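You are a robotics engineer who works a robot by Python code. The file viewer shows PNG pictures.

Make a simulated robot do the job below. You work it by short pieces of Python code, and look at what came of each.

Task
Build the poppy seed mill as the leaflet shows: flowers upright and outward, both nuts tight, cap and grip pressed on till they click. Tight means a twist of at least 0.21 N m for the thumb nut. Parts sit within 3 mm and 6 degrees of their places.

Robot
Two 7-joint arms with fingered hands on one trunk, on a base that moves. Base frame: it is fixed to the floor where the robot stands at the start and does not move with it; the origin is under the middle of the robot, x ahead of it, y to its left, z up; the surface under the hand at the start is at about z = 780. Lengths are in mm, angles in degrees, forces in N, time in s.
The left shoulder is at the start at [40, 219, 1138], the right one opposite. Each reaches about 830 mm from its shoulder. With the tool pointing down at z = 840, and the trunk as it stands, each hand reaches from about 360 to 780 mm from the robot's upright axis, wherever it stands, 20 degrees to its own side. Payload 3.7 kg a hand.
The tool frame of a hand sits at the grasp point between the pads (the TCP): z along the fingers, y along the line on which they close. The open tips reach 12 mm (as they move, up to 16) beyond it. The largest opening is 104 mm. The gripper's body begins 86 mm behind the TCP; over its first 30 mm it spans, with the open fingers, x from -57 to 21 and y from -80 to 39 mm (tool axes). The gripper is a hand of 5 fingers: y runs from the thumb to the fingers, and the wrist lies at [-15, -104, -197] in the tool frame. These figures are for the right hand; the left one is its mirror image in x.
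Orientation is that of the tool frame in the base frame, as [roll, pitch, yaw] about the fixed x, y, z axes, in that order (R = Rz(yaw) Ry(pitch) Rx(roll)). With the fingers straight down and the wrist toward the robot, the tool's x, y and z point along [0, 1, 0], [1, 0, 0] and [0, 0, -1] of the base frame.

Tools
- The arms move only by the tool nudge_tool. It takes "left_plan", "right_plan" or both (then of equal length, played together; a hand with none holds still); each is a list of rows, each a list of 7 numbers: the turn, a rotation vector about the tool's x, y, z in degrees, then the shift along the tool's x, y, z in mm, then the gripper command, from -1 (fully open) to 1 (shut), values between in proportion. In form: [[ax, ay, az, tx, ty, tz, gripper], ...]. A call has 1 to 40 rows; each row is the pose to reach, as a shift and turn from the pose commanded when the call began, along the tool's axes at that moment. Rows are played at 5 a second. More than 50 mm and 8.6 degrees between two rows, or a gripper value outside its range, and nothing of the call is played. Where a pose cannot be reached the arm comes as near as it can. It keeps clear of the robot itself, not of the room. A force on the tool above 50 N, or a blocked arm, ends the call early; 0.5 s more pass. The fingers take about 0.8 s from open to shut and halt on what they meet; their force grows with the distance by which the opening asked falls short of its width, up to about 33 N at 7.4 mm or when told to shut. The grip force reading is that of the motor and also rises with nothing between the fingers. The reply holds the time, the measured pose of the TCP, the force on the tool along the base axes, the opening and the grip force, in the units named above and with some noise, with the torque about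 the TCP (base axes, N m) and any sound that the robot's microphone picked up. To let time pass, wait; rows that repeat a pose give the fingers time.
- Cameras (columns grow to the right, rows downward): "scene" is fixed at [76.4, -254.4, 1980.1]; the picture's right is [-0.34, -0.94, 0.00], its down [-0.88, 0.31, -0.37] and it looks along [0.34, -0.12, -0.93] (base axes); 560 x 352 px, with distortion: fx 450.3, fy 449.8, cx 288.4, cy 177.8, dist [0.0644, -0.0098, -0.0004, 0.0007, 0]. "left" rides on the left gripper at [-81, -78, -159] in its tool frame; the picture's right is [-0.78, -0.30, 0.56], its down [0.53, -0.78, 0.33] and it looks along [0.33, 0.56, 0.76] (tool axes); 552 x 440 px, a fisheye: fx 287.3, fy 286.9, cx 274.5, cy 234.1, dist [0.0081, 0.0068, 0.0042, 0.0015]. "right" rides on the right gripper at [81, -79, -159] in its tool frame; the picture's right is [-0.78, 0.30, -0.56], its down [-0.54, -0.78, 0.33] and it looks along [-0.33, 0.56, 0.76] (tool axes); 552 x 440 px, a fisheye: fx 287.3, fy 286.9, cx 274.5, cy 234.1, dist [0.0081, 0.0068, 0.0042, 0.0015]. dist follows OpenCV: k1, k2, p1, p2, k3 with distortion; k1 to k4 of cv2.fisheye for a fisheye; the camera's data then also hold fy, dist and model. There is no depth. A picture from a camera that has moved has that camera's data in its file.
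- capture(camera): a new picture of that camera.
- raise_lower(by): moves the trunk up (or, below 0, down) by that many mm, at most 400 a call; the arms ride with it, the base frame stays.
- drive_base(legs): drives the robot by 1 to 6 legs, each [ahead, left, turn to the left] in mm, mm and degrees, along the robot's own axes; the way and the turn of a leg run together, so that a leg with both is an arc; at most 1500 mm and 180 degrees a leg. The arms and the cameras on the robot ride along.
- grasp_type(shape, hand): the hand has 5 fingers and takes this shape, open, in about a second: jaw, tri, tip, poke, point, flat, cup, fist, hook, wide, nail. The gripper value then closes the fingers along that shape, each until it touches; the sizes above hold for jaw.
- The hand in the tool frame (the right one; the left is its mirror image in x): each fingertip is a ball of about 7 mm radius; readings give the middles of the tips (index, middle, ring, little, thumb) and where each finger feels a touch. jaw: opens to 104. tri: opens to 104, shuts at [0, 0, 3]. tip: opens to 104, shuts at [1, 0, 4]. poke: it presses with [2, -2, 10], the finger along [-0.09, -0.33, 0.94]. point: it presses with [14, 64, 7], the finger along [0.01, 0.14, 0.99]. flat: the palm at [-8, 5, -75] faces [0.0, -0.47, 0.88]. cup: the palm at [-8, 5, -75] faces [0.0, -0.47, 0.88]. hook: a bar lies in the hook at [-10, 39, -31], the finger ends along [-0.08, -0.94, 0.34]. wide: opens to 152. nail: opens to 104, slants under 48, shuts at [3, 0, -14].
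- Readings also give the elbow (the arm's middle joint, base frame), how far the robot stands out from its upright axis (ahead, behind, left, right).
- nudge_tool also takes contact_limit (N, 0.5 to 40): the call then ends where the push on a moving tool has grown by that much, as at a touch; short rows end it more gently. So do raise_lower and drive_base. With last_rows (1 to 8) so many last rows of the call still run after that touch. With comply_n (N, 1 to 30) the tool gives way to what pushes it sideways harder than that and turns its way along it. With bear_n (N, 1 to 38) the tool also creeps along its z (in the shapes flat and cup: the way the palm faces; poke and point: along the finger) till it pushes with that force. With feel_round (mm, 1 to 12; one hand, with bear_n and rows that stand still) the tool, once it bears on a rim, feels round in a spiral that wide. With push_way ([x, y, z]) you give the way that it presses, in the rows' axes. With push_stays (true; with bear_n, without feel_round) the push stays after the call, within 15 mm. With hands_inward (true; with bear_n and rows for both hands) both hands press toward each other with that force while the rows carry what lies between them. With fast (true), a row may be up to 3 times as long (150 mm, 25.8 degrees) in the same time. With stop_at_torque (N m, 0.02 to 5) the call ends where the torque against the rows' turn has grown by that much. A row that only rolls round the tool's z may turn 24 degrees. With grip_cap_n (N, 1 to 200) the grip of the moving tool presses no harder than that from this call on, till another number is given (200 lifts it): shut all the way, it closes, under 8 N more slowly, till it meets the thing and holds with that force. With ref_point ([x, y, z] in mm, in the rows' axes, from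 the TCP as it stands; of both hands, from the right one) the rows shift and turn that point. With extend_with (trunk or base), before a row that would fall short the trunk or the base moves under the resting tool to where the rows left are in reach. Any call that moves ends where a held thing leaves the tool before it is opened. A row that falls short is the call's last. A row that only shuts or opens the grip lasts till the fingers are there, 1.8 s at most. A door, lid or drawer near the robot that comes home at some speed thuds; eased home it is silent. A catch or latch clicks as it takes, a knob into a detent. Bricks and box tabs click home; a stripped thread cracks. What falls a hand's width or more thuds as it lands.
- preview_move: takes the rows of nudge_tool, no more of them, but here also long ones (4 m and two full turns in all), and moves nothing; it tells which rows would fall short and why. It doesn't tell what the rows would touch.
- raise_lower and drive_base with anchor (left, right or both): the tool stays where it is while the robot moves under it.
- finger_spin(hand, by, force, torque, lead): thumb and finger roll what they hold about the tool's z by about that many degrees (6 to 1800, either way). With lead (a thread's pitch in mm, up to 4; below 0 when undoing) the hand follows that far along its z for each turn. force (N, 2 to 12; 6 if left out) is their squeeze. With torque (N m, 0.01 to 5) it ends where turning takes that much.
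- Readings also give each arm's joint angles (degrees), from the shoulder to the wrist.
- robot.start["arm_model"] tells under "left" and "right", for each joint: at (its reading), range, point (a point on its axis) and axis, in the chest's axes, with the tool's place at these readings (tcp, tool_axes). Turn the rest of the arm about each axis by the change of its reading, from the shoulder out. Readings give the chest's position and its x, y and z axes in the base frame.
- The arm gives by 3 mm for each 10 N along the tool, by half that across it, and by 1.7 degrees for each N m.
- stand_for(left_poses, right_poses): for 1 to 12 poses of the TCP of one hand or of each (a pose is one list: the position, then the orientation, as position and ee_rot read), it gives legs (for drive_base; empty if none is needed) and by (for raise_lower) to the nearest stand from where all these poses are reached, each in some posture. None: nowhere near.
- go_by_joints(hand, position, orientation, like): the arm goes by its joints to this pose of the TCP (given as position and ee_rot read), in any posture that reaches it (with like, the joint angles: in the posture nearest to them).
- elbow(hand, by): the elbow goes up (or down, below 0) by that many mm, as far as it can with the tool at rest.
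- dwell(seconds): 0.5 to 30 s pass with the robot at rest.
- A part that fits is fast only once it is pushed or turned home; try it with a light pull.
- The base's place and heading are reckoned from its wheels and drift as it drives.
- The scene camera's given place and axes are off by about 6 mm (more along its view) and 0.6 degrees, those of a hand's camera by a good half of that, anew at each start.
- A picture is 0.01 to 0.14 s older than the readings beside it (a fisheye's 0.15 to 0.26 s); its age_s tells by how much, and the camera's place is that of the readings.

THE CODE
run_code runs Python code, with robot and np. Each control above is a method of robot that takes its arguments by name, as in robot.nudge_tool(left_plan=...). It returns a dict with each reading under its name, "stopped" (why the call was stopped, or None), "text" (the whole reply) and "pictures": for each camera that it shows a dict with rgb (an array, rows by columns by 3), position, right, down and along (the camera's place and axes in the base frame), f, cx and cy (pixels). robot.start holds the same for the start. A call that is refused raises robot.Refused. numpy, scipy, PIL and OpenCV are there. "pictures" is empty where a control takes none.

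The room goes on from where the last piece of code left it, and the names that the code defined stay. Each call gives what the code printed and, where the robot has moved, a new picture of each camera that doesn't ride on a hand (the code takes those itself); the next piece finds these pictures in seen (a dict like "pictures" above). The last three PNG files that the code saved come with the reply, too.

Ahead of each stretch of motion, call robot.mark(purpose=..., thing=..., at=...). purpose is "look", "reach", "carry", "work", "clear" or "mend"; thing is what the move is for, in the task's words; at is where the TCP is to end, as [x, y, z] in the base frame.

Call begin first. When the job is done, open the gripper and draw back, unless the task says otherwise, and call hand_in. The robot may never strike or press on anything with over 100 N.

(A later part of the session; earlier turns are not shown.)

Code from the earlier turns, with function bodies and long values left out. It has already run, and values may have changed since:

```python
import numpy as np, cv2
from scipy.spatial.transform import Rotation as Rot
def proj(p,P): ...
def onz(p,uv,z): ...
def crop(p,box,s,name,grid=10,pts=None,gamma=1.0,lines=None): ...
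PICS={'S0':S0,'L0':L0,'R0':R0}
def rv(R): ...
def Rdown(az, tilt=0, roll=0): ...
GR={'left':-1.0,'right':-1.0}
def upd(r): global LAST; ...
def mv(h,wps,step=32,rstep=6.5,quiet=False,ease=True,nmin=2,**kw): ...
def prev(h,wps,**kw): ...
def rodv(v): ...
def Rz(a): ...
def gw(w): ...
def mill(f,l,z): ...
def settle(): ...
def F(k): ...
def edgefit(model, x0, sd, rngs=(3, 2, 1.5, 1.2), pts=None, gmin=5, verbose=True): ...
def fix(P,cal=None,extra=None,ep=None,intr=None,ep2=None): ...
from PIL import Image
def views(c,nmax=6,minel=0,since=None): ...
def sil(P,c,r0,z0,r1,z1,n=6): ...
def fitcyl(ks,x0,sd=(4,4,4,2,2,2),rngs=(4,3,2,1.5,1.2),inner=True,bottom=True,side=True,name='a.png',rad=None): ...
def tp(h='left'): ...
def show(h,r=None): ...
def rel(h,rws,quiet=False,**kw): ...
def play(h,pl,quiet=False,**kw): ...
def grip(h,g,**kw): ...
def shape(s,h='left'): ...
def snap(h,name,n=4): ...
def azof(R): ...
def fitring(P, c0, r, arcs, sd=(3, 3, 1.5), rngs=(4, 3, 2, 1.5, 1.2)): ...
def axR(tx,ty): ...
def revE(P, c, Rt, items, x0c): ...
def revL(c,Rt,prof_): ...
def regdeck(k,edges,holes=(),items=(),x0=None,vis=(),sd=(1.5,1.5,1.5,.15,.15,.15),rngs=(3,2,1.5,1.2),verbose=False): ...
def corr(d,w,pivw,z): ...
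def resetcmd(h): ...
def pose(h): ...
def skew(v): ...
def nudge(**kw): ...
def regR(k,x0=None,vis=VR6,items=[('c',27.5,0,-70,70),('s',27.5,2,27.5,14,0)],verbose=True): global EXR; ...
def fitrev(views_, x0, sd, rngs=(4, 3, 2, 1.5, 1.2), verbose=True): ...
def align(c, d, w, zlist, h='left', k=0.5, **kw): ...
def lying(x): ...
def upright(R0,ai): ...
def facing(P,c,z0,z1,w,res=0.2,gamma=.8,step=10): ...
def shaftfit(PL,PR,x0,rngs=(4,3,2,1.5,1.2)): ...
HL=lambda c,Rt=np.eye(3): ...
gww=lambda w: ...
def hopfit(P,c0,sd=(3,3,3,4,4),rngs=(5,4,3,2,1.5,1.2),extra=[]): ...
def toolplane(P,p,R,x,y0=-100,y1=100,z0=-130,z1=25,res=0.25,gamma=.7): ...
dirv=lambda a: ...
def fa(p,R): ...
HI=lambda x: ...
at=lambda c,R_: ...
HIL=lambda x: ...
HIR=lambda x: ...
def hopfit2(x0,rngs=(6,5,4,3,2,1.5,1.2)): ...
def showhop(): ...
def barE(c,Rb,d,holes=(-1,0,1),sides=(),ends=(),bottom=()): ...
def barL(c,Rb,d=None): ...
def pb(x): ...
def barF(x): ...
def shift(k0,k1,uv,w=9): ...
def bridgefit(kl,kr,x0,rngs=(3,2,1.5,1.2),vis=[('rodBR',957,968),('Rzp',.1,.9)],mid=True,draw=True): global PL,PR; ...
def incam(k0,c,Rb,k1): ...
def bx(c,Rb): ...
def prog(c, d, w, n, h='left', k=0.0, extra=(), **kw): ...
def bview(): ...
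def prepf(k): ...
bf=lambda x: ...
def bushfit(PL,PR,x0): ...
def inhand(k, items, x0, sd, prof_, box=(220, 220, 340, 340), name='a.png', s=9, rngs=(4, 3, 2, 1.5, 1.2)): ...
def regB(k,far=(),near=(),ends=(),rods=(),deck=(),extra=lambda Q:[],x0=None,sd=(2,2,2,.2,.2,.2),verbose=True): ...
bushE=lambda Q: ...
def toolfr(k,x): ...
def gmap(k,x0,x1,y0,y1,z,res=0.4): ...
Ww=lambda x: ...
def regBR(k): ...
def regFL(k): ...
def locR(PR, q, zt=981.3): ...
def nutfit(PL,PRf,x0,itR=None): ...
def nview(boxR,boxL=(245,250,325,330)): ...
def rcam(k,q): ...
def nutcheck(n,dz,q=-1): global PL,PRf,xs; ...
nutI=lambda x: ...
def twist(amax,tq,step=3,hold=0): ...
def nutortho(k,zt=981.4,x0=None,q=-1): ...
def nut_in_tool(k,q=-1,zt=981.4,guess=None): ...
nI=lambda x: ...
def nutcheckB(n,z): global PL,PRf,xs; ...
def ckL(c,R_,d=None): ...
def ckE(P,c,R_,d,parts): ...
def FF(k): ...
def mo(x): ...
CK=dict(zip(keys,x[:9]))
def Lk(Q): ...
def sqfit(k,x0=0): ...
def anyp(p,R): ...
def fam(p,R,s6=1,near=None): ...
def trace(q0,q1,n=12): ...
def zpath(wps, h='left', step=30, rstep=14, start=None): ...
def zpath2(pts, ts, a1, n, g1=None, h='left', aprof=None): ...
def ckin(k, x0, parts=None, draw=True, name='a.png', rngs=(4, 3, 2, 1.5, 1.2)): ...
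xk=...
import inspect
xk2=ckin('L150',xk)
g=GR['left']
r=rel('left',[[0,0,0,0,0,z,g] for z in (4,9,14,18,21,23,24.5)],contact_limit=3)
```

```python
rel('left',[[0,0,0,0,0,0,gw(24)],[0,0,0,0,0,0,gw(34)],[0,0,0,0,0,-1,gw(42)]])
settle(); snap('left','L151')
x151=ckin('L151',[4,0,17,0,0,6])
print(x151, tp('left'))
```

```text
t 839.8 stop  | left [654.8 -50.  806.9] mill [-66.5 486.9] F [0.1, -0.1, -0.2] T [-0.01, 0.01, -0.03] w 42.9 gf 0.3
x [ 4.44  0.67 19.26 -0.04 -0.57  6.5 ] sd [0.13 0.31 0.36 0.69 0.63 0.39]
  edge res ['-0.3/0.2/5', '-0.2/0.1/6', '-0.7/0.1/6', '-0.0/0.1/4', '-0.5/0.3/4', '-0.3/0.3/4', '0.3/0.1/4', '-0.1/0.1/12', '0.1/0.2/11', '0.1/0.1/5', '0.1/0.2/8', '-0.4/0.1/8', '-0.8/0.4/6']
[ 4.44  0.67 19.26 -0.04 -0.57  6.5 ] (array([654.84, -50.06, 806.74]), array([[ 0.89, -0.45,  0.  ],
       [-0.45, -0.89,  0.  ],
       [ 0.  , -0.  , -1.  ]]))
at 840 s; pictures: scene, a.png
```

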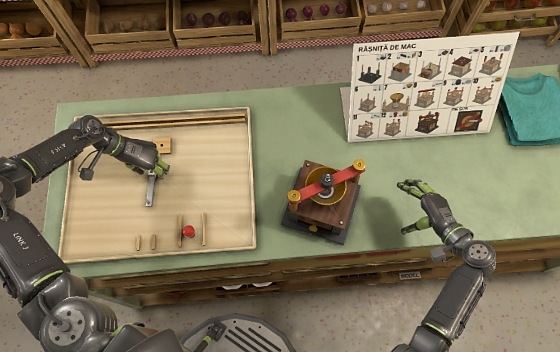

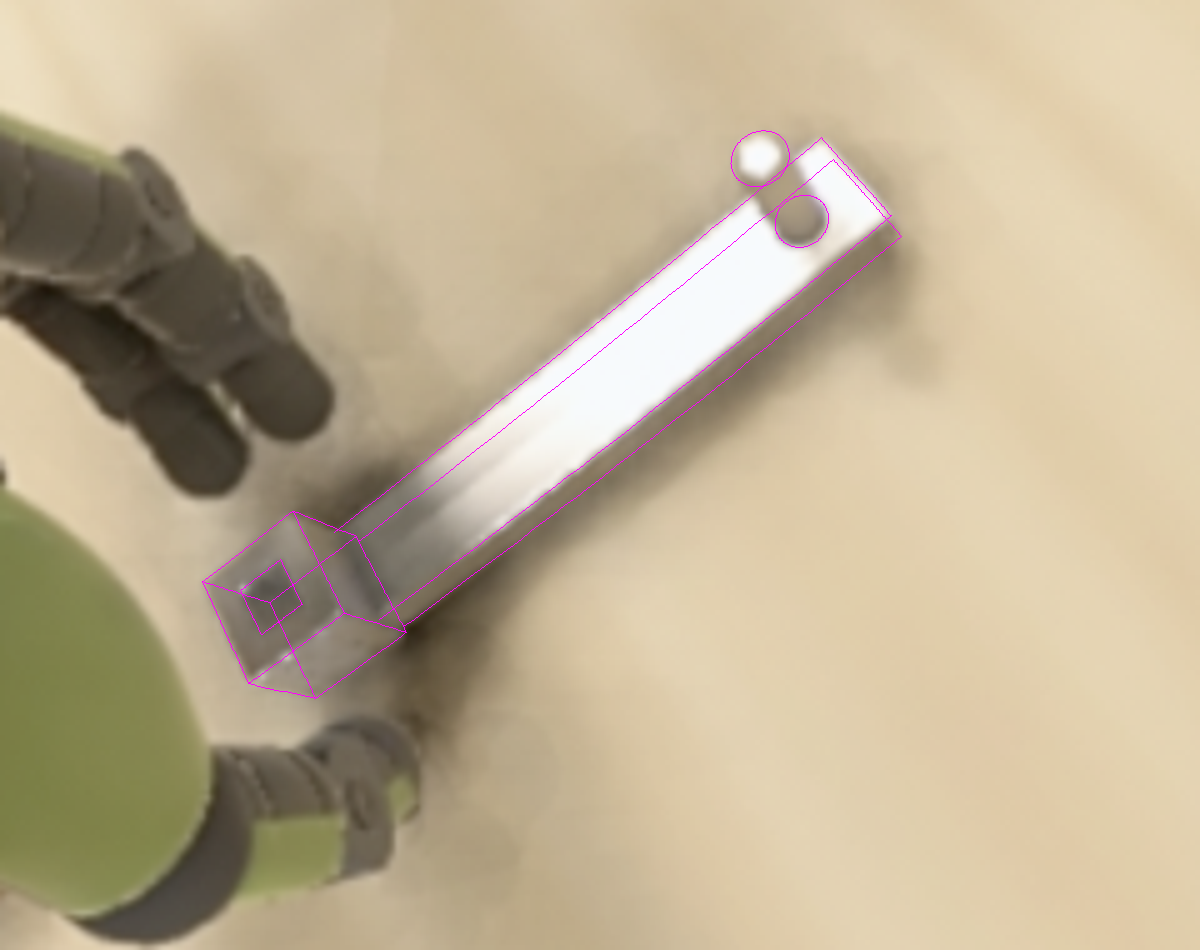

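```python
pt,Rt=PICS['L151']['tool'];HUB=pt+Rt@np.array([x151[0]-.3,x151[1]-1.2,x151[2]]);HH=azof(Rt)-90+x151[5]+360
print(HUB,HH)
print('pick a',anyp(HUB+[0,0,13],Rdown(HH-180,-4)))
print('pick b',anyp(HUB+[0,0,13],Rdown(HH,9)))
for az,t in ((57.8,-4),(52.3,-4),(57.8,-8),(45,-4),(-122.2,9),(-127.7,9)):
    for z in (1000,1020,1045):
        print(az,t,z,anyp(mill(0,0,z),Rdown(az,t)))
def eul(R): return Rot.from_matrix(R).as_euler('xyz',degrees=True).tolist()
print(robot.stand_for(left_poses=[list(map(float,mill(0,0,z)))+eul(Rdown(57.8,-4)) for z in (1000,1045)]+[list(map(float,HUB+[0,0,13]))+eul(Rdown(HH-180,-4))]))
```

```text
[658.83 -51.42 787.48] 159.88885455593544
pick a [(21, [-17, 68, 2, 108, -143, 62, -123]), (24, [12, 86, -42, 108, -140, 49, -104]), (36, [-9, 41, 18, 108, 27, -78, 30]), (36, [-16, 78, -7, 108, 39, -55, 67])]
pick b [(6, [78, 26, 140, 23, 42, 109, -12]), (7, [78, 41, -137, 23, -35, 108, 5]), (5, [77, 25, 133, 23, -131, -110, 167])]
57.8 -4 1000 None
57.8 -4 1020 None
57.8 -4 1045 None
52.3 -4 1000 None
52.3 -4 1020 None
52.3 -4 1045 None
57.8 -8 1000 [(3, [98, -20, -122, 16, -72, 112, -41]), (3, [98, -20, -122, 16, 108, -112, 139])]
57.8 -8 1020 None
57.8 -8 1045 None
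45 -4 1000 [(6, [101, -17, -122, 27, -77, 108, -46]), (6, [101, -17, -122, 27, 103, -108, 134])]
45 -4 1020 [(5, [104, -18, -126, 25, -73, 109, -48]), (5, [104, -18, -126, 25, 107, -109, 132])]
45 -4 1045 [(3, [106, -20, -129, 22, -69, 111, -51]), (3, [106, -20, -129, 22, 111, -111, 128])]
-122.2 9 1000 [(11, [54, -9, 1, 76, -144, 104, 133]), (34, [104, 27, -113, 76, -44, 39, 138]), (11, [54, -9, 1, 76, 36, -104, -47]), (52, [88, 29, -86, 76, 109, -52, -31])]
-122.2 9 1020 [(9, [57, -9, 1, 75, -144, 106, 134]), (33, [106, 27, -112, 75, -44, 41, 139]), (9, [57, -9, 1, 75, 36, -106, -46]), (52, [90, 29, -85, 75, 110, -53, -30])]
-122.2 9 1045 [(7, [60, -9, 2, 75, -144, 108, 136]), (32, [108, 27, -111, 75, -43, 43, 140]), (7, [60, -9, 2, 75, 36, -108, -44]), (52, [93, 29, -84, 75, 111, -56, -29])]
-127.7 9 1000 [(10, [56, -9, 2, 71, -142, 105, 128]), (39, [101, 26, -108, 71, -43, 45, 131]), (10, [56, -9, 2, 71, 38, -105, -52]), (50, [86, 27, -81, 71, 111, -57, -39])]
-127.7 9 1020 [(8, [59, -9, 2, 71, -142, 107, 129]), (40, [103, 26, -107, 71, -43, 47, 132]), (8, [59, -9, 2, 71, 38, -107, -51]), (50, [88, 27, -80, 71, 112, -59, -38])]
-127.7 9 1045 [(6, [62, -9, 2, 70, -142, 109, 131]), (39, [105, 26, -107, 70, -42, 49, 133]), (6, [62, -9, 2, 70, 38, -109, -49]), (50, [90, 27, -80, 70, 113, -61, -37])]
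{'stopped': None, 'text': 'legs: [[75.0, -75.0, 0.0], [0.0, 0.0, -15.0]]\nby: 0.0', 'legs': [[75.0, -75.0, 0.0], [0.0, 0.0, -15.0]], 'by': 0.0, 'pictures': {}}
at 840 s; pictures: scene
```

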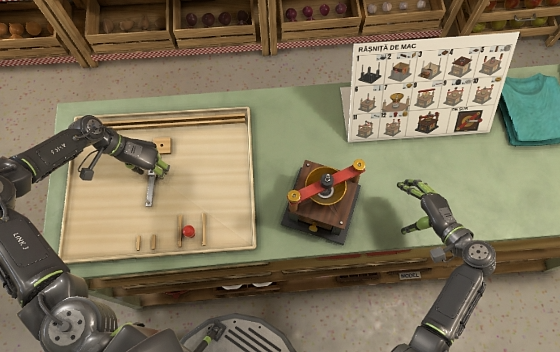

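```python
S=snap('scene','S_ck')
for uv in ((155,139),(172,138),(172,152),(155,153),(163,146)):
    print(uv,onz(F('S_ck'),np.array([uv],float),806) if True else None)
crop(F('S_ck'),(90,100,230,230),7,'a.png',grid=10,pts=[HUB,HUB+[0,0,17]])
Image.fromarray(PICS['L151']['rgb']).resize((1104,880)).save('b.png')
Rk=Rdown(HH,7)
prev('left',[(HUB+[0,0,38],Rdown(HH+40,3),None),(HUB+[0,0,26],Rk,None),(HUB+[0,0,13],Rk,None)])
```

```text
Traceback (most recent call last):
  File "code281", line 4, in <module>
    print(uv,onz(F('S_ck'),np.array([uv],float),806) if True else None)
             ~~~^^^^^^^^^^^^^^^^^^^^^^^^^^^^^^^^^^^^
  File "code2", line 41, in onz
    d=ray(p,uv); o=np.array(p['position'],float); return o+d*(z-o[2])/d[2]
  File "code2", line 28, in ray
    u,v=uv; x=(u-p['cx'])/p['f']; y=(v-p['cy'])/p['fy']; d=p['dist']
    ^^^
ValueError: not enough values to unpack (expected 2, got 1)
at 840 s; pictures: none, as the robot has not moved
```

```python
for uv in ((155,139),(172,138),(172,152),(155,153),(163,146)):
    print(uv,onz(F('S_ck'),uv,806))
crop(F('S_ck'),(90,100,230,230),7,'a.png',grid=10,pts=[HUB,HUB+[0,0,17]])
Image.fromarray(PICS['L151']['rgb']).resize((1104,880)).save('b.png')
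Rk=Rdown(HH,7)
prev('left',[(HUB+[0,0,38],Rdown(HH+40,3),None),(HUB+[0,0,26],Rk,None),(HUB+[0,0,13],Rk,None)])
```

```text
(155, 139) [752.84 -88.69 806.  ]
(172, 138) [ 739.87 -135.77  806.  ]
(172, 152) [ 696.18 -124.7   806.  ]
(155, 153) [709.09 -78.22 806.  ]
(163, 146) [ 723.29 -105.04  806.  ]
16 every row is in reach
left fingertips at the last pose, as now bent (base frame): [[635.0, -35.0, 799.0], [630.0, -50.0, 799.0], [663.0, -80.0, 854.0], [661.0, -91.0, 860.0], [685.0, -63.0, 794.0]]
at 840 s; pictures: scene, a.png, b.png
```

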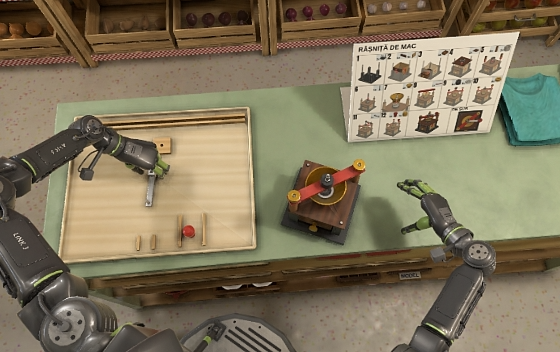

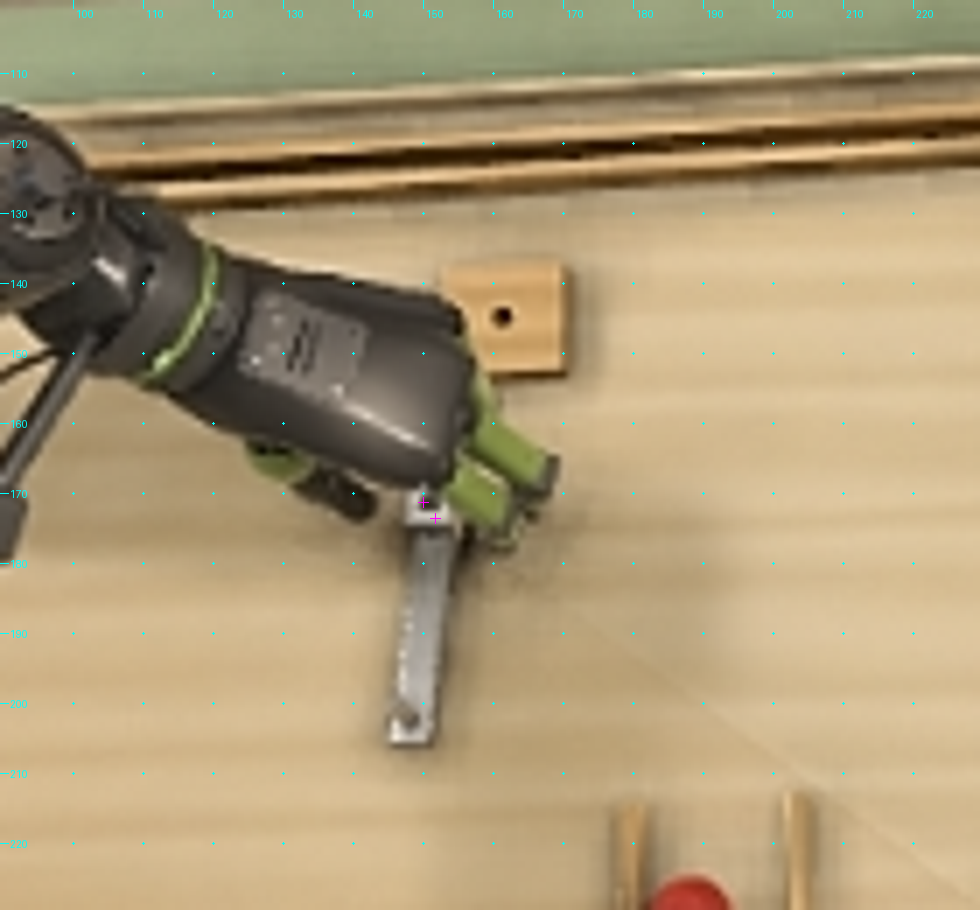

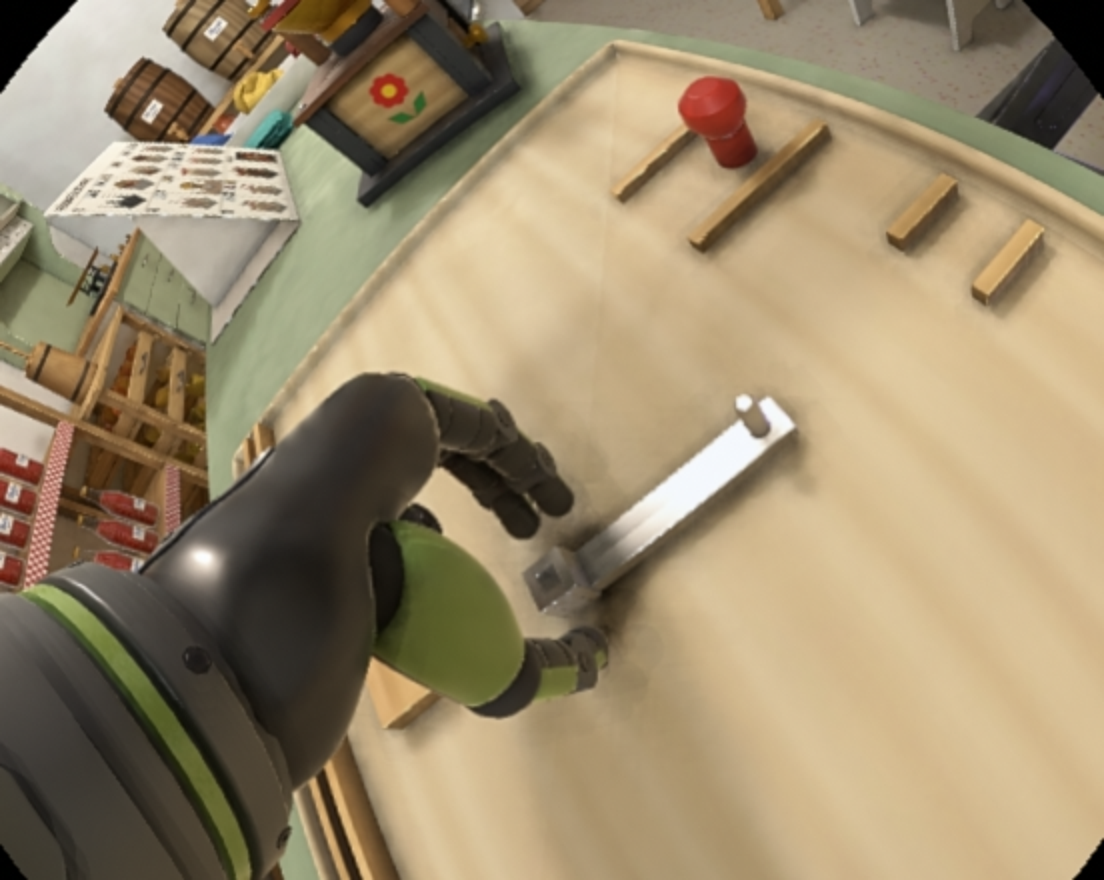

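```python
robot.mark(purpose='mend',thing='crank',at=[float(HUB[0]),float(HUB[1]),float(HUB[2]+21)])
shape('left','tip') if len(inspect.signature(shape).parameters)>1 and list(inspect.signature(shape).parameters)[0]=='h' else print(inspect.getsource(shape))
show('left')
```

```text
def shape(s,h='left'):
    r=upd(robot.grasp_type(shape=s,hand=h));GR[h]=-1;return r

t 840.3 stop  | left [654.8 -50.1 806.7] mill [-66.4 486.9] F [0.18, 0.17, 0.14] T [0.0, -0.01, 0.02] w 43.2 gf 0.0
at 840 s; pictures: none, as the robot has not moved
```

```python
shape('tip');print(LAST['left_fingertips'] if 'left_fingertips' in LAST else LAST['text'])
mv('left',[(HUB+[-1,0,31],Rdown(HH+42,3),gw(60)),(HUB+[0,0,22],Rk,gw(32))])
settle();snap('left','L152');print(LAST['text'][:700])
Image.fromarray(PICS['L152']['rgb']).resize((1104,880)).save('b.png')
```

```text
[[0.1, 54.7, 4.5], [8.9, -3.9, -43.7], [25.8, -7.3, -55.7], [36.8, -8.5, -62.5], [0.5, -58.9, 1.6]]
t 845.1 stop  | left [660.8 -52.1 808.3] mill [-60.4 488.9] F [-0.2, 0.2, 0.6] T [0.02, 0.01, 0.04] w 29.3 gf 0.1
t: 845.6
left_position: [660.8, -53.7, 809.1]
left_ee_rot: [172.6, -0.2, -110.1]
left_wrist_force: [-0.4, 0.9, -0.4]
left_mean force: [-0.11, 0.09, -0.24]
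left_wrist_torque: [0.01, 0.02, -0.01]
left_grip_width: 28.9
left_gripper_force: 0.0
left_shape: tip
left_fingertips: [[-0.3, 23.3, 4.7], [9.6, -4.4, -47.5], [25.0, -6.0, -54.8], [36.8, -7.5, -62.1], [-0.3, -23.9, 2.6]]
left_joint angles: [79.0, 46.5, -122.5, 32.1, -48.7, 106.2, 11.1]
left_elbow: [537.8, 20.3, 1119.3]
right_position: [306.3, -651.6, 888.8]
right_ee_rot: [153.9, -28.3, 87.1]
right_wrist_force: [-0.8, 0.5, 0.3]
right_mean force: [-0.2, -0.24, 0.55]
right_wrist_torque: [-0.01, -0.01, -0.03]
right_grip_width: 103.8
right_gripp
at 846 s; pictures: scene, b.png
```

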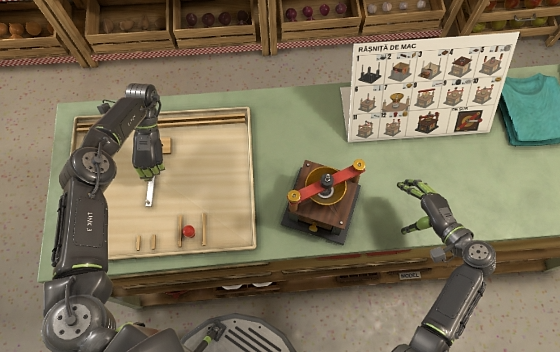

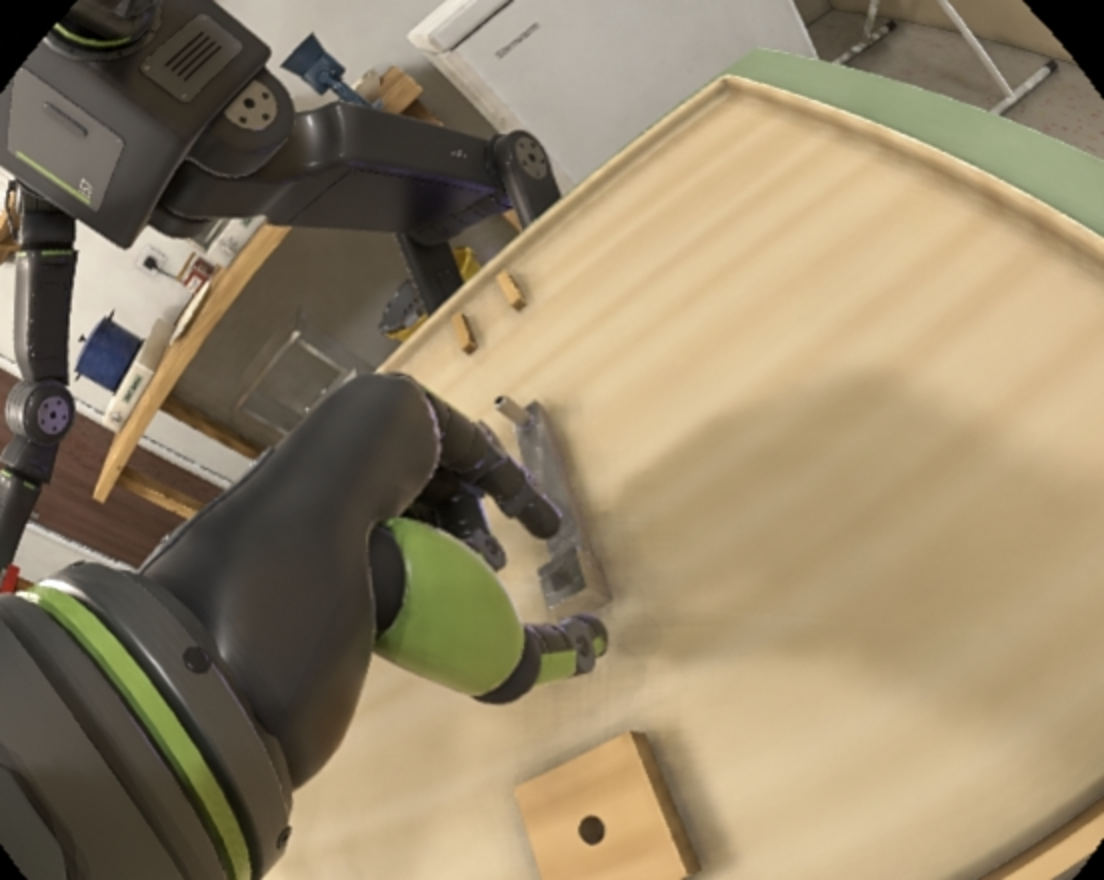

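```python
BK=np.array([[0,1,0],[1,0,0],[0,0,-1.]])
def ckfr(k,x):
    pt,Rt=PICS[k]['tool'];return pt+Rt@np.array(x[:3]),Rt@BK@rodv(x[3:6])
def ckin2(k,x0,parts=None,draw=True,name='a.png',rngs=(4,3,2,1.5,1.2),fit=True,sd=(2,2,2,3,3,3)):
    P=fix(prepf(k));fr=lambda x:ckfr(k,x)
    parts=parts or [('top',[1,2,3]),('hole',[0,1,2,3]),('arm',-1,1,14,92),('arm',-1,0,14,92),('arm',1,1,62,80),('end',1),('pin',2),('bot',[3]),('vert',[(-1,-1)])]
    x=edgefit(lambda x:ckE(P,*fr(x),CK,parts),x0,list(sd),rngs=rngs) if fit else np.array(x0,float)
    if draw:
        a=crop(P,(225,180,335,330),6,None,grid=0,lines=ckL(*fr(x)),gamma=.7);b=crop(P,(225,180,335,330),6,None,grid=0,gamma=.7)
        im=Image.new('RGB',(1320,900));im.paste(a,(0,0));im.paste(b,(660,0));im.save(name)
    return x
pt,Rt=PICS['L152']['tool'];Rw=Rz(HH);x0=np.r_[Rt.T@(HUB-pt)+[.3,1.2,0],rv((Rt@BK).T@Rw)];print(x0)
x152=ckin2('L152',x0);c,R_=ckfr('L152',x152);print(c,rv(R_@Rz(HH).T))
```

```text
[ 0.44  0.89 21.21 -0.17  7.01 -0.14]
x [ 1.02  1.77 22.69 -1.21  9.81  1.64] sd [0.58 0.73 1.27 0.73 0.4  0.21]
  edge res ['-0.5/0.3/6', '-0.2/0.6/6', '0.0/0.2/6', '0.2/0.7/4', '1.1/0.5/3', '-0.5/0.2/2', '-0.6/0.7/3', '0.0/0.7/10', '0.4/0.8/10', '-0.1/0.5/12', '0.6/0.1/3', '-0.2/0.1/8', '-0.0/0.3/8', '-0.4/0.2/6', '-0.1/0.2/6', '-0.6/0.3/4']
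[656.42 -51.48 786.27] [ 0.12 -3.03  1.72]
at 846 s; pictures: a.png
```

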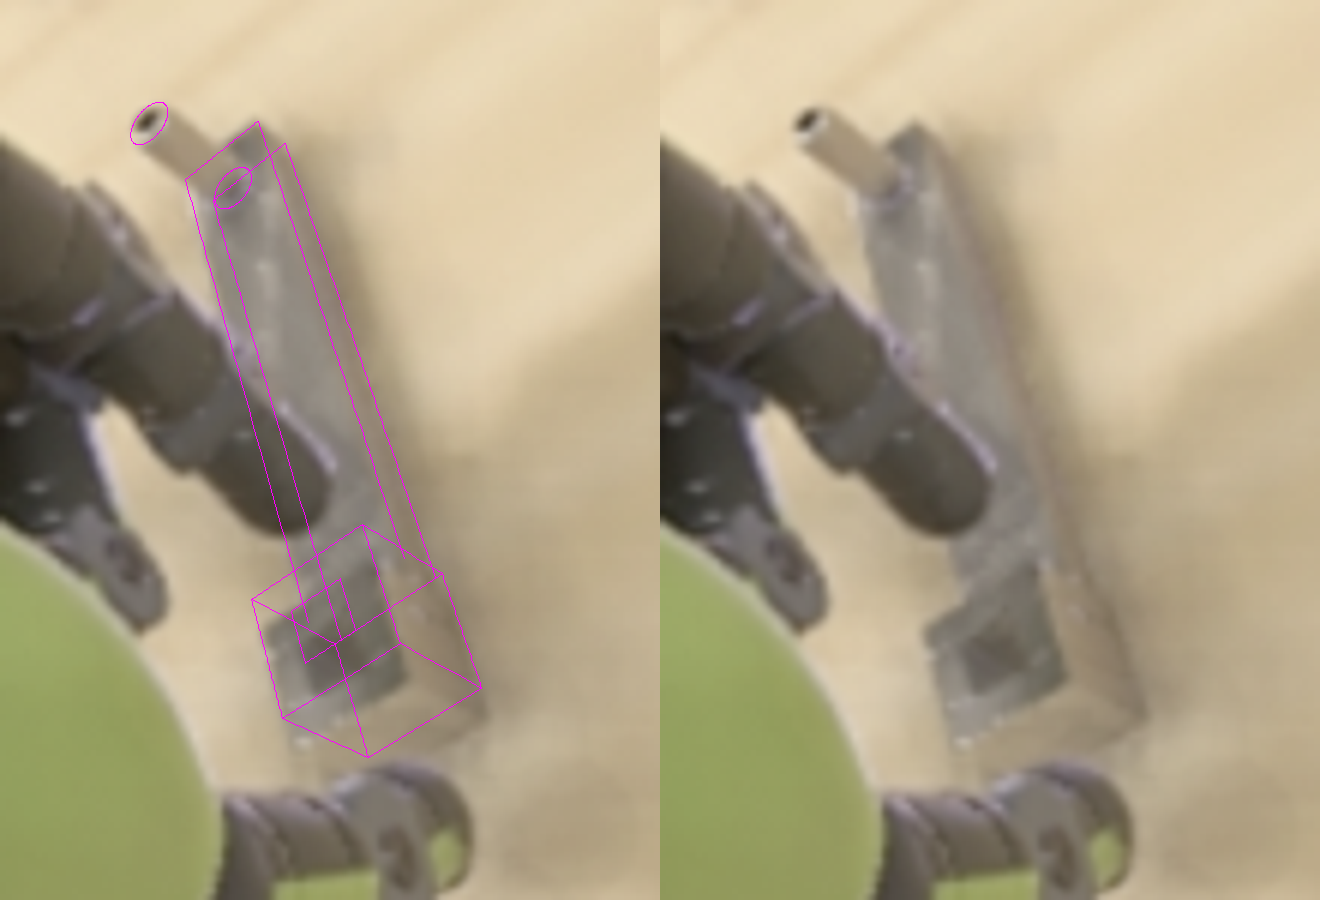

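```python
from scipy.optimize import least_squares
def ckpts(k,pairs,x0,org=(225,180),s=6):
    P=fix(PICS[k]);X=np.array([p[0] for p in pairs],float);U=np.array([p[1] for p in pairs],float)/s-.5+org
    def f(x):
        c,R_=ckfr(k,x);return np.r_[(proj(P,c+X@R_.T)-U).ravel(),(x-x0)/20]
    o=least_squares(f,x0);print('pts',o.x,np.abs(o.fun).max());return o.x
a,H=9,17.3
x1=ckpts('L152',[((a,a,H),(262,635)),((a,-a,H),(375,560)),((-a,-a,H),(405,678)),((-a,a,H),(298,748)),((-a,-a,0),(487,715)),((89.5,0,27),(150,120)),((99,-8,7),(258,120))],x0)
x152=ckin2('L152',x1,rngs=(1.5,1.2,1.0),parts=[('top',[0,1,2,3]),('hole',[0,1,2,3]),('arm',-1,1,14,92),('arm',1,1,62,80),('end',1),('pin',2),('bot',[3]),('vert',[(-1,-1)])]);c,R_=ckfr('L152',x152);print(c,rv(R_@Rz(HH).T))
```

```text
pts [ 3.56  0.75 27.67 -1.6   5.96 -0.48] 1.352042225030175
x [ 3.05 -0.03 26.34 -1.27  6.35 -0.28] sd [0.62 0.69 1.22 0.76 0.39 0.23]
  edge res ['-0.0/0.6/6', '-0.0/0.3/6', '-0.5/0.4/6', '0.0/0.1/6', '0.2/0.4/4', '0.4/0.1/4', '0.2/0.1/4', '-0.0/0.4/3', '0.0/0.8/9', '-0.2/0.5/12', '-0.0/0.1/3', '-0.0/0.2/8', '0.0/0.3/8', '-0.0/0.1/5', '0.5/0.2/6', '-0.3/0.2/5']
[656.99 -53.86 782.42] [ 1.25  0.24 -0.21]
at 846 s; pictures: a.png
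```

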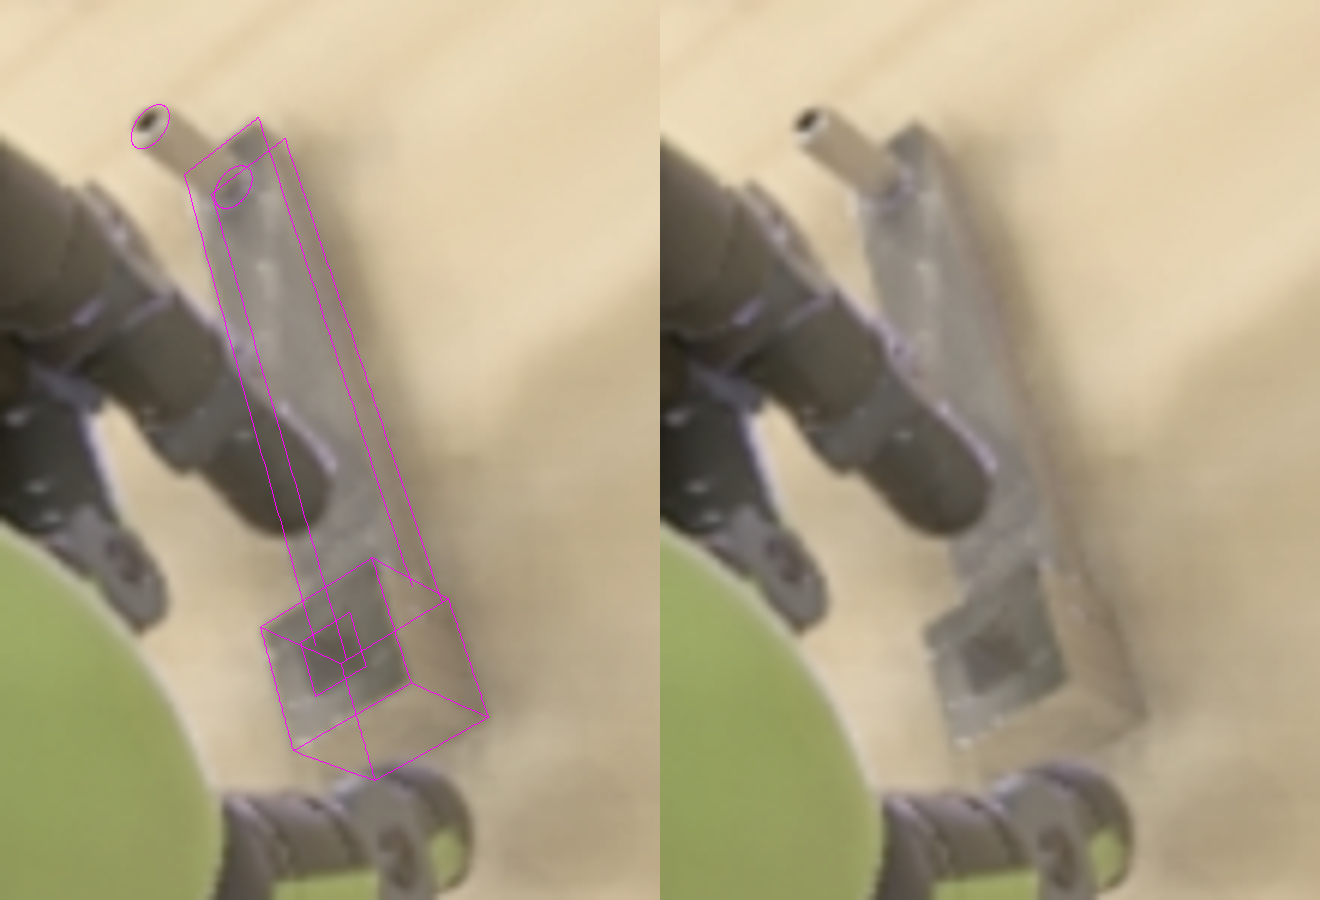

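```python
PK2=[('top',[0,1,2,3]),('hole',[0,1,2,3]),('arm',-1,1,14,92),('arm',1,1,62,80),('end',1),('pin',2),('bot',[3]),('vert',[(-1,-1)])]
P=fix(prepf('L152'))
for zf in (785,786.8):
    c0=c+(P['position']-c)*(zf-c[2])/(P['position'][2]-c[2])
    y=edgefit(lambda y:ckE(P,np.array([y[0],y[1],zf]),Rz(y[2])@rodv([y[3],y[4],0]),CK,PK2),[c0[0],c0[1],HH,0,0],[2,2,2,.4,.4],rngs=(1.5,1.2,1.0))
    print(zf,y,'tool',Rt.T@(np.array([y[0],y[1],zf])-pt))
tipsT=np.array([[-0.3,23.5,4.6],[-0.3,-23.9,2.4]])
Ls=ckL(np.array([y[0],y[1],zf]),Rz(y[2])@rodv([y[3],y[4],0]))
for t_ in tipsT:
    q=pt+Rt@t_;v=q-P['position'];v/=np.linalg.norm(v);e1=np.cross(v,[0,0,1]);e1/=np.linalg.norm(e1);e2=np.cross(v,e1)
    Ls.append([q+7*(np.cos(t)*e1+np.sin(t)*e2) for t in np.linspace(0,2*np.pi,25)])
crop(P,(235,230,325,335),10,'a.png',grid=0,lines=Ls,gamma=.7)
```

```text
x [659.21 -53.47 160.05  -0.21   0.08] sd [0.14 0.14 0.14 0.35 0.18]
  edge res ['-0.2/0.3/6', '-0.3/0.3/6', '-0.4/0.5/6', '-0.2/0.2/6', '0.2/0.5/4', '0.3/0.1/4', '0.1/0.1/4', '-0.1/0.4/3', '-0.1/0.9/9', '0.0/0.5/12', '0.2/0.1/3', '-0.0/0.1/8', '-0.1/0.3/8', '-0.3/0.3/6', '0.4/0.2/6', '-0.2/0.1/5']
785 [659.21 -53.47 160.05  -0.21   0.08] tool [ 1.94 -1.66 23.55]
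x [660.75 -53.05 160.29  -0.19   0.47] sd [0.14 0.13 0.14 0.35 0.18]
  edge res ['-0.1/0.6/6', '-0.5/0.3/6', '-0.5/0.5/6', '-0.3/0.2/6', '0.2/0.4/4', '0.1/0.1/4', '0.0/0.1/4', '-0.1/0.5/3', '0.0/0.9/10', '-0.1/0.5/12', '0.2/0.1/3', '-0.0/0.1/8', '-0.1/0.3/8', '-0.5/0.2/6', '0.2/0.2/6', '-0.1/0.1/5']
786.8 [660.75 -53.05 160.29  -0.19   0.47] tool [ 1.02 -2.73 21.6 ]
at 846 s; pictures: a.png
```

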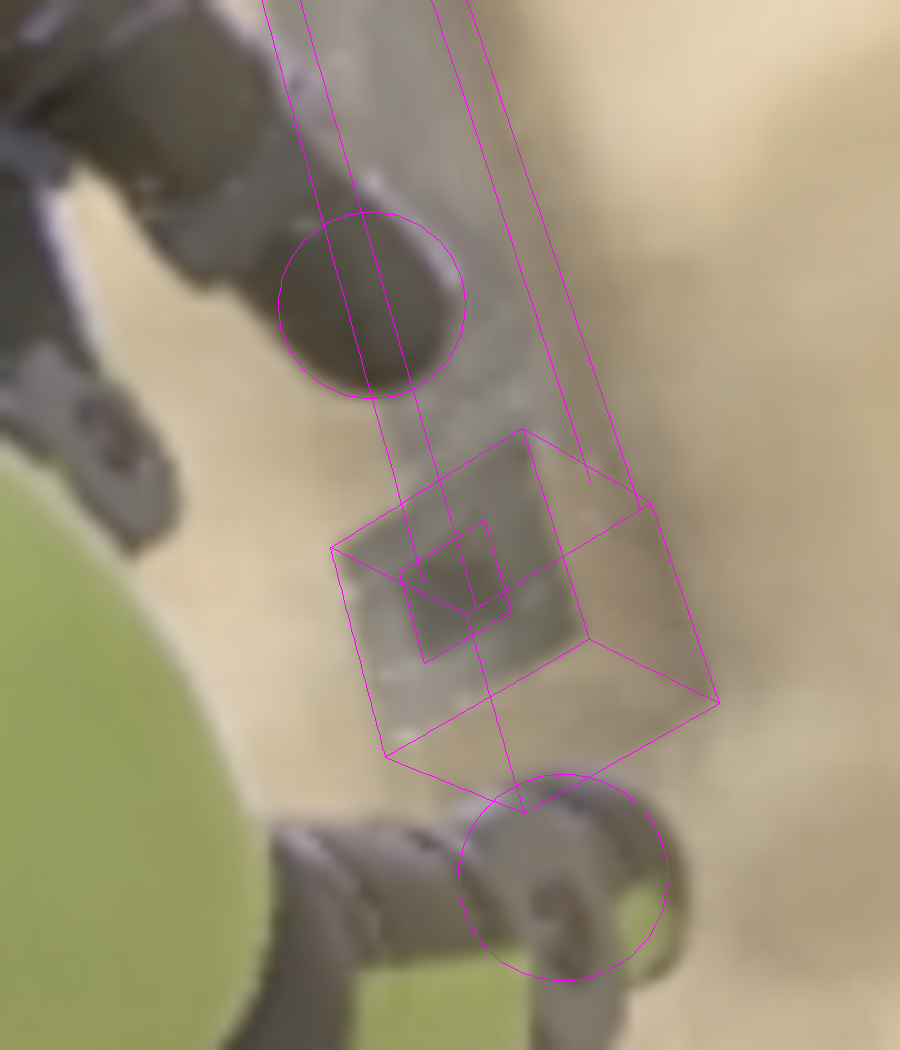

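```python
p0,R0=pose('left');R9=Rdown(azof(R0),9.3);pa=p0+R0@np.array([1.3,-0.3,0])
robot.mark(purpose='mend',thing='crank',at=[float(pa[0]),float(pa[1]),802.])
pl=[(pa+[0,0,-1.5],Rdown(azof(R0),8.3),gw(28)),(pa+[0,0,-3],R9,gw(25))]+[(pa+[0,0,-z],R9,gw(25)) for z in (4.5,6,7.2,8.4,9.6)]
r=play('left',pl,contact_limit=2);print(r['stopped'],tp('left')[0],LAST.get('left_fingertips'))
```

```text
t 847.2 stop stopped in row 6 (left hand): the force on the tool changed by as much | left [659.8 -52.7 803.7] mill [-60.9 487.8] F [0.4, 0.1, 0.1] T [0.02, 0.01, 0.01] w 22.8 gf 0.0
stopped in row 6 (left hand): the force on the tool changed by as much as was asked; the commanded pose now lies on the row's line, as far along as the tool got [659.78 -52.72 803.74] [[-0.7, 20.6, 3.5], [8.1, -3.7, -47.6], [25.0, -6.0, -54.8], [36.3, -8.5, -61.4], [-0.3, -20.5, 3.5]]
at 847 s; pictures: scene
```

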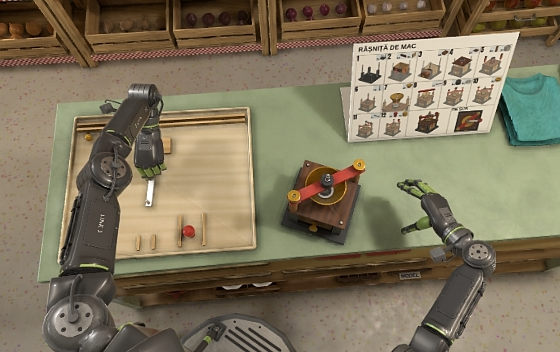

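```python
settle();show('left');snap('left','L153');print(LAST.get('left_touch'),LAST.get('left_fingertips'),pose('left')[0])
P=fix(prepf('L153'));pt,Rt=PICS['L153']['tool']
x0=np.r_[Rt.T@(np.array([660,-53.3,786])-pt),rv((Rt@BK).T@Rz(160.1))];print(x0)
x153=ckin2('L153',x0,rngs=(2.5,1.5,1.2,1.0),parts=[('top',[1,2,3]),('hole',[0,1,2,3]),('arm',-1,1,24,92),('arm',1,1,66,80),('end',1),('pin',2),('bot',[3]),('vert',[(-1,-1)])]);c,R_=ckfr('L153',x153);print(c,rv(R_@Rz(HH).T))
```

```text
t 847.7 stop  | left [659.8 -52.8 803.7] mill [-60.8 487.7] F [-0.16, -0.01, 0.03] T [0.02, -0.01, 0.04] w 22.8 gf 0.1
None [[-0.7, 20.6, 3.5], [8.1, -3.7, -47.6], [25.0, -6.0, -54.8], [36.3, -8.5, -61.4], [-0.3, -20.5, 3.5]] [659.15 -52.89 803.74]
[ 0.3  -3.19 17.45 -0.25  9.19  0.04]
x [ 0.17 -3.03 17.52 -1.51  7.6  -0.76] sd [0.57 0.67 1.15 0.72 0.4  0.23]
  edge res ['-0.2/0.1/6', '0.1/0.5/4', '-0.2/0.1/6', '-0.1/0.5/2', '0.2/0.2/3', '0.2/0.4/3', '-0.1/0.3/2', '0.0/0.6/12', '-0.2/0.2/12', '-0.0/0.3/3', '0.0/0.3/8', '0.2/0.2/8', '-0.1/0.1/6', '0.1/0.3/6', '0.4/0.4/5']
[659.88 -53.12 785.96] [ 1.66  1.09 -0.69]
at 848 s; pictures: scene, a.png
```

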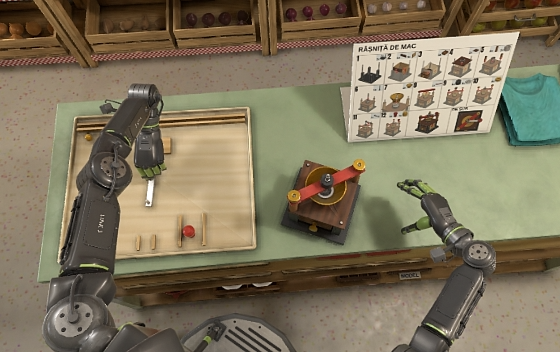

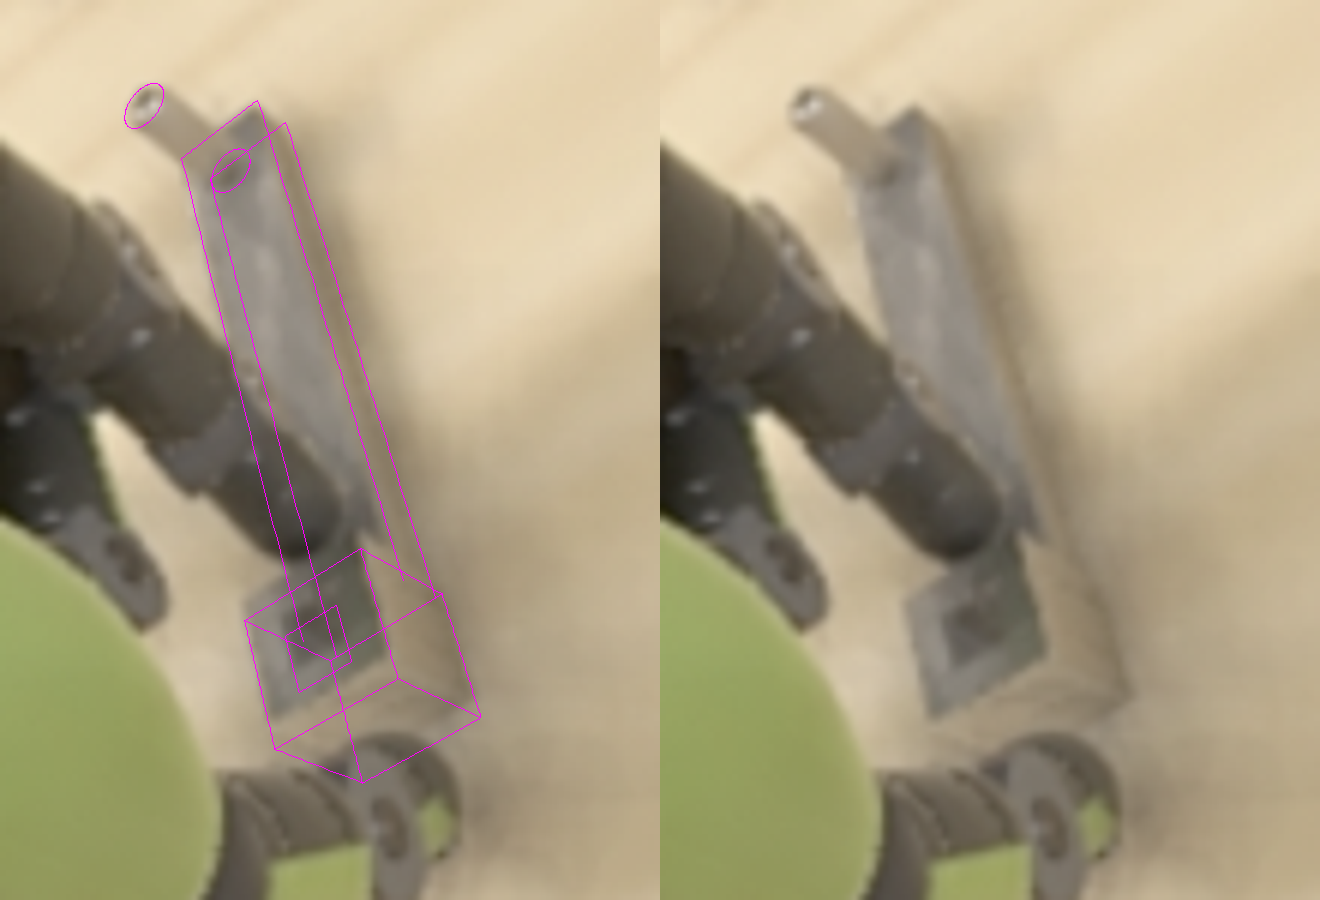

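```python
x1=ckpts('L153',[((a,a,H),(243,602)),((a,-a,H),(355,528)),((-a,-a,H),(385,650)),((-a,a,H),(275,720)),((-a,-a,0),(470,692)),((89.5,0,27),(148,105)),((99,-8,7),(256,105))],x0)
PK3=[('top',[1,2,3]),('hole',[0,1,2,3]),('arm',-1,1,24,92),('arm',1,1,66,80),('end',1),('pin',2),('bot',[3]),('vert',[(-1,-1)])]
x153=ckin2('L153',x1,rngs=(1.5,1.2,1.0),parts=PK3);c,R_=ckfr('L153',x153);print(c,rv(R_@Rz(HH).T))
for zf in (784,786,788):
    c0=c+(P['position']-c)*(zf-c[2])/(P['position'][2]-c[2])
    y=edgefit(lambda y:ckE(P,np.array([y[0],y[1],zf]),Rz(y[2])@rodv([y[3],y[4],0]),CK,PK3),[c0[0],c0[1],HH,0,0],[2,2,2,.4,.4],rngs=(1.5,1.2,1.0))
    print(zf,y,'tool',Rt.T@(np.array([y[0],y[1],zf])-pt))
```

```text
pts [ 2.6   2.82 23.24 -1.68  8.17 -0.45] 0.6901445988889918
x [ 1.83  1.46 21.41 -1.52  8.02 -0.48] sd [0.61 0.69 1.19 0.76 0.37 0.23]
  edge res ['0.1/0.1/6', '-0.1/0.3/6', '0.0/0.2/6', '-0.0/0.6/4', '0.3/0.1/4', '0.0/0.1/4', '0.5/0.4/3', '0.0/0.6/11', '-0.2/0.2/12', '-0.0/0.3/3', '-0.1/0.3/8', '0.2/0.2/8', '0.1/0.2/6', '0.6/0.4/6', '-0.2/0.1/5']
[654.57 -52.97 782.85] [ 1.55  0.68 -0.41]
x [655.58 -52.93 159.75  -0.2   -0.62] sd [0.15 0.14 0.14 0.36 0.18]
  edge res ['-0.0/0.1/6', '-0.0/0.3/6', '-0.2/0.2/6', '-0.1/0.5/4', '0.3/0.1/4', '0.1/0.1/4', '0.3/0.4/3', '-0.0/0.6/11', '-0.1/0.2/12', '0.4/0.3/3', '-0.2/0.3/8', '0.3/0.3/8', '0.2/0.2/6', '0.6/0.3/6', '-0.1/0.2/5']
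784 [655.58 -52.93 159.75  -0.2   -0.62] tool [ 1.45  0.72 20.12]
x [657.47 -52.41 160.04  -0.23  -0.16] sd [0.15 0.14 0.14 0.36 0.17]
  edge res ['-0.2/0.1/6', '-0.1/0.3/6', '-0.3/0.2/6', '-0.1/0.5/4', '0.2/0.1/4', '0.0/0.1/4', '0.3/0.4/3', '0.2/0.6/12', '-0.0/0.2/12', '0.4/0.3/3', '-0.1/0.2/8', '0.2/0.3/8', '-0.0/0.3/6', '0.3/0.3/6', '-0.2/0.2/5']
786 [657.47 -52.41 160.04  -0.23  -0.16] tool [ 0.33 -0.54 17.88]
x [659.33 -51.94 160.32  -0.24   0.29] sd [0.15 0.14 0.14 0.36 0.17]
  edge res ['-0.4/0.1/6', '-0.2/0.3/6', '-0.4/0.2/6', '-0.2/0.5/4', '0.1/0.1/4', '0.0/0.1/4', '0.3/0.4/3', '0.2/0.6/12', '0.1/0.2/12', '0.3/0.3/3', '-0.1/0.2/8', '0.0/0.3/8', '-0.3/0.3/6', '0.1/0.3/6', '-0.2/0.2/5']
788 [659.33 -51.94 160.32  -0.24   0.29] tool [-0.74 -1.79 15.65]
at 848 s; pictures: a.png
```

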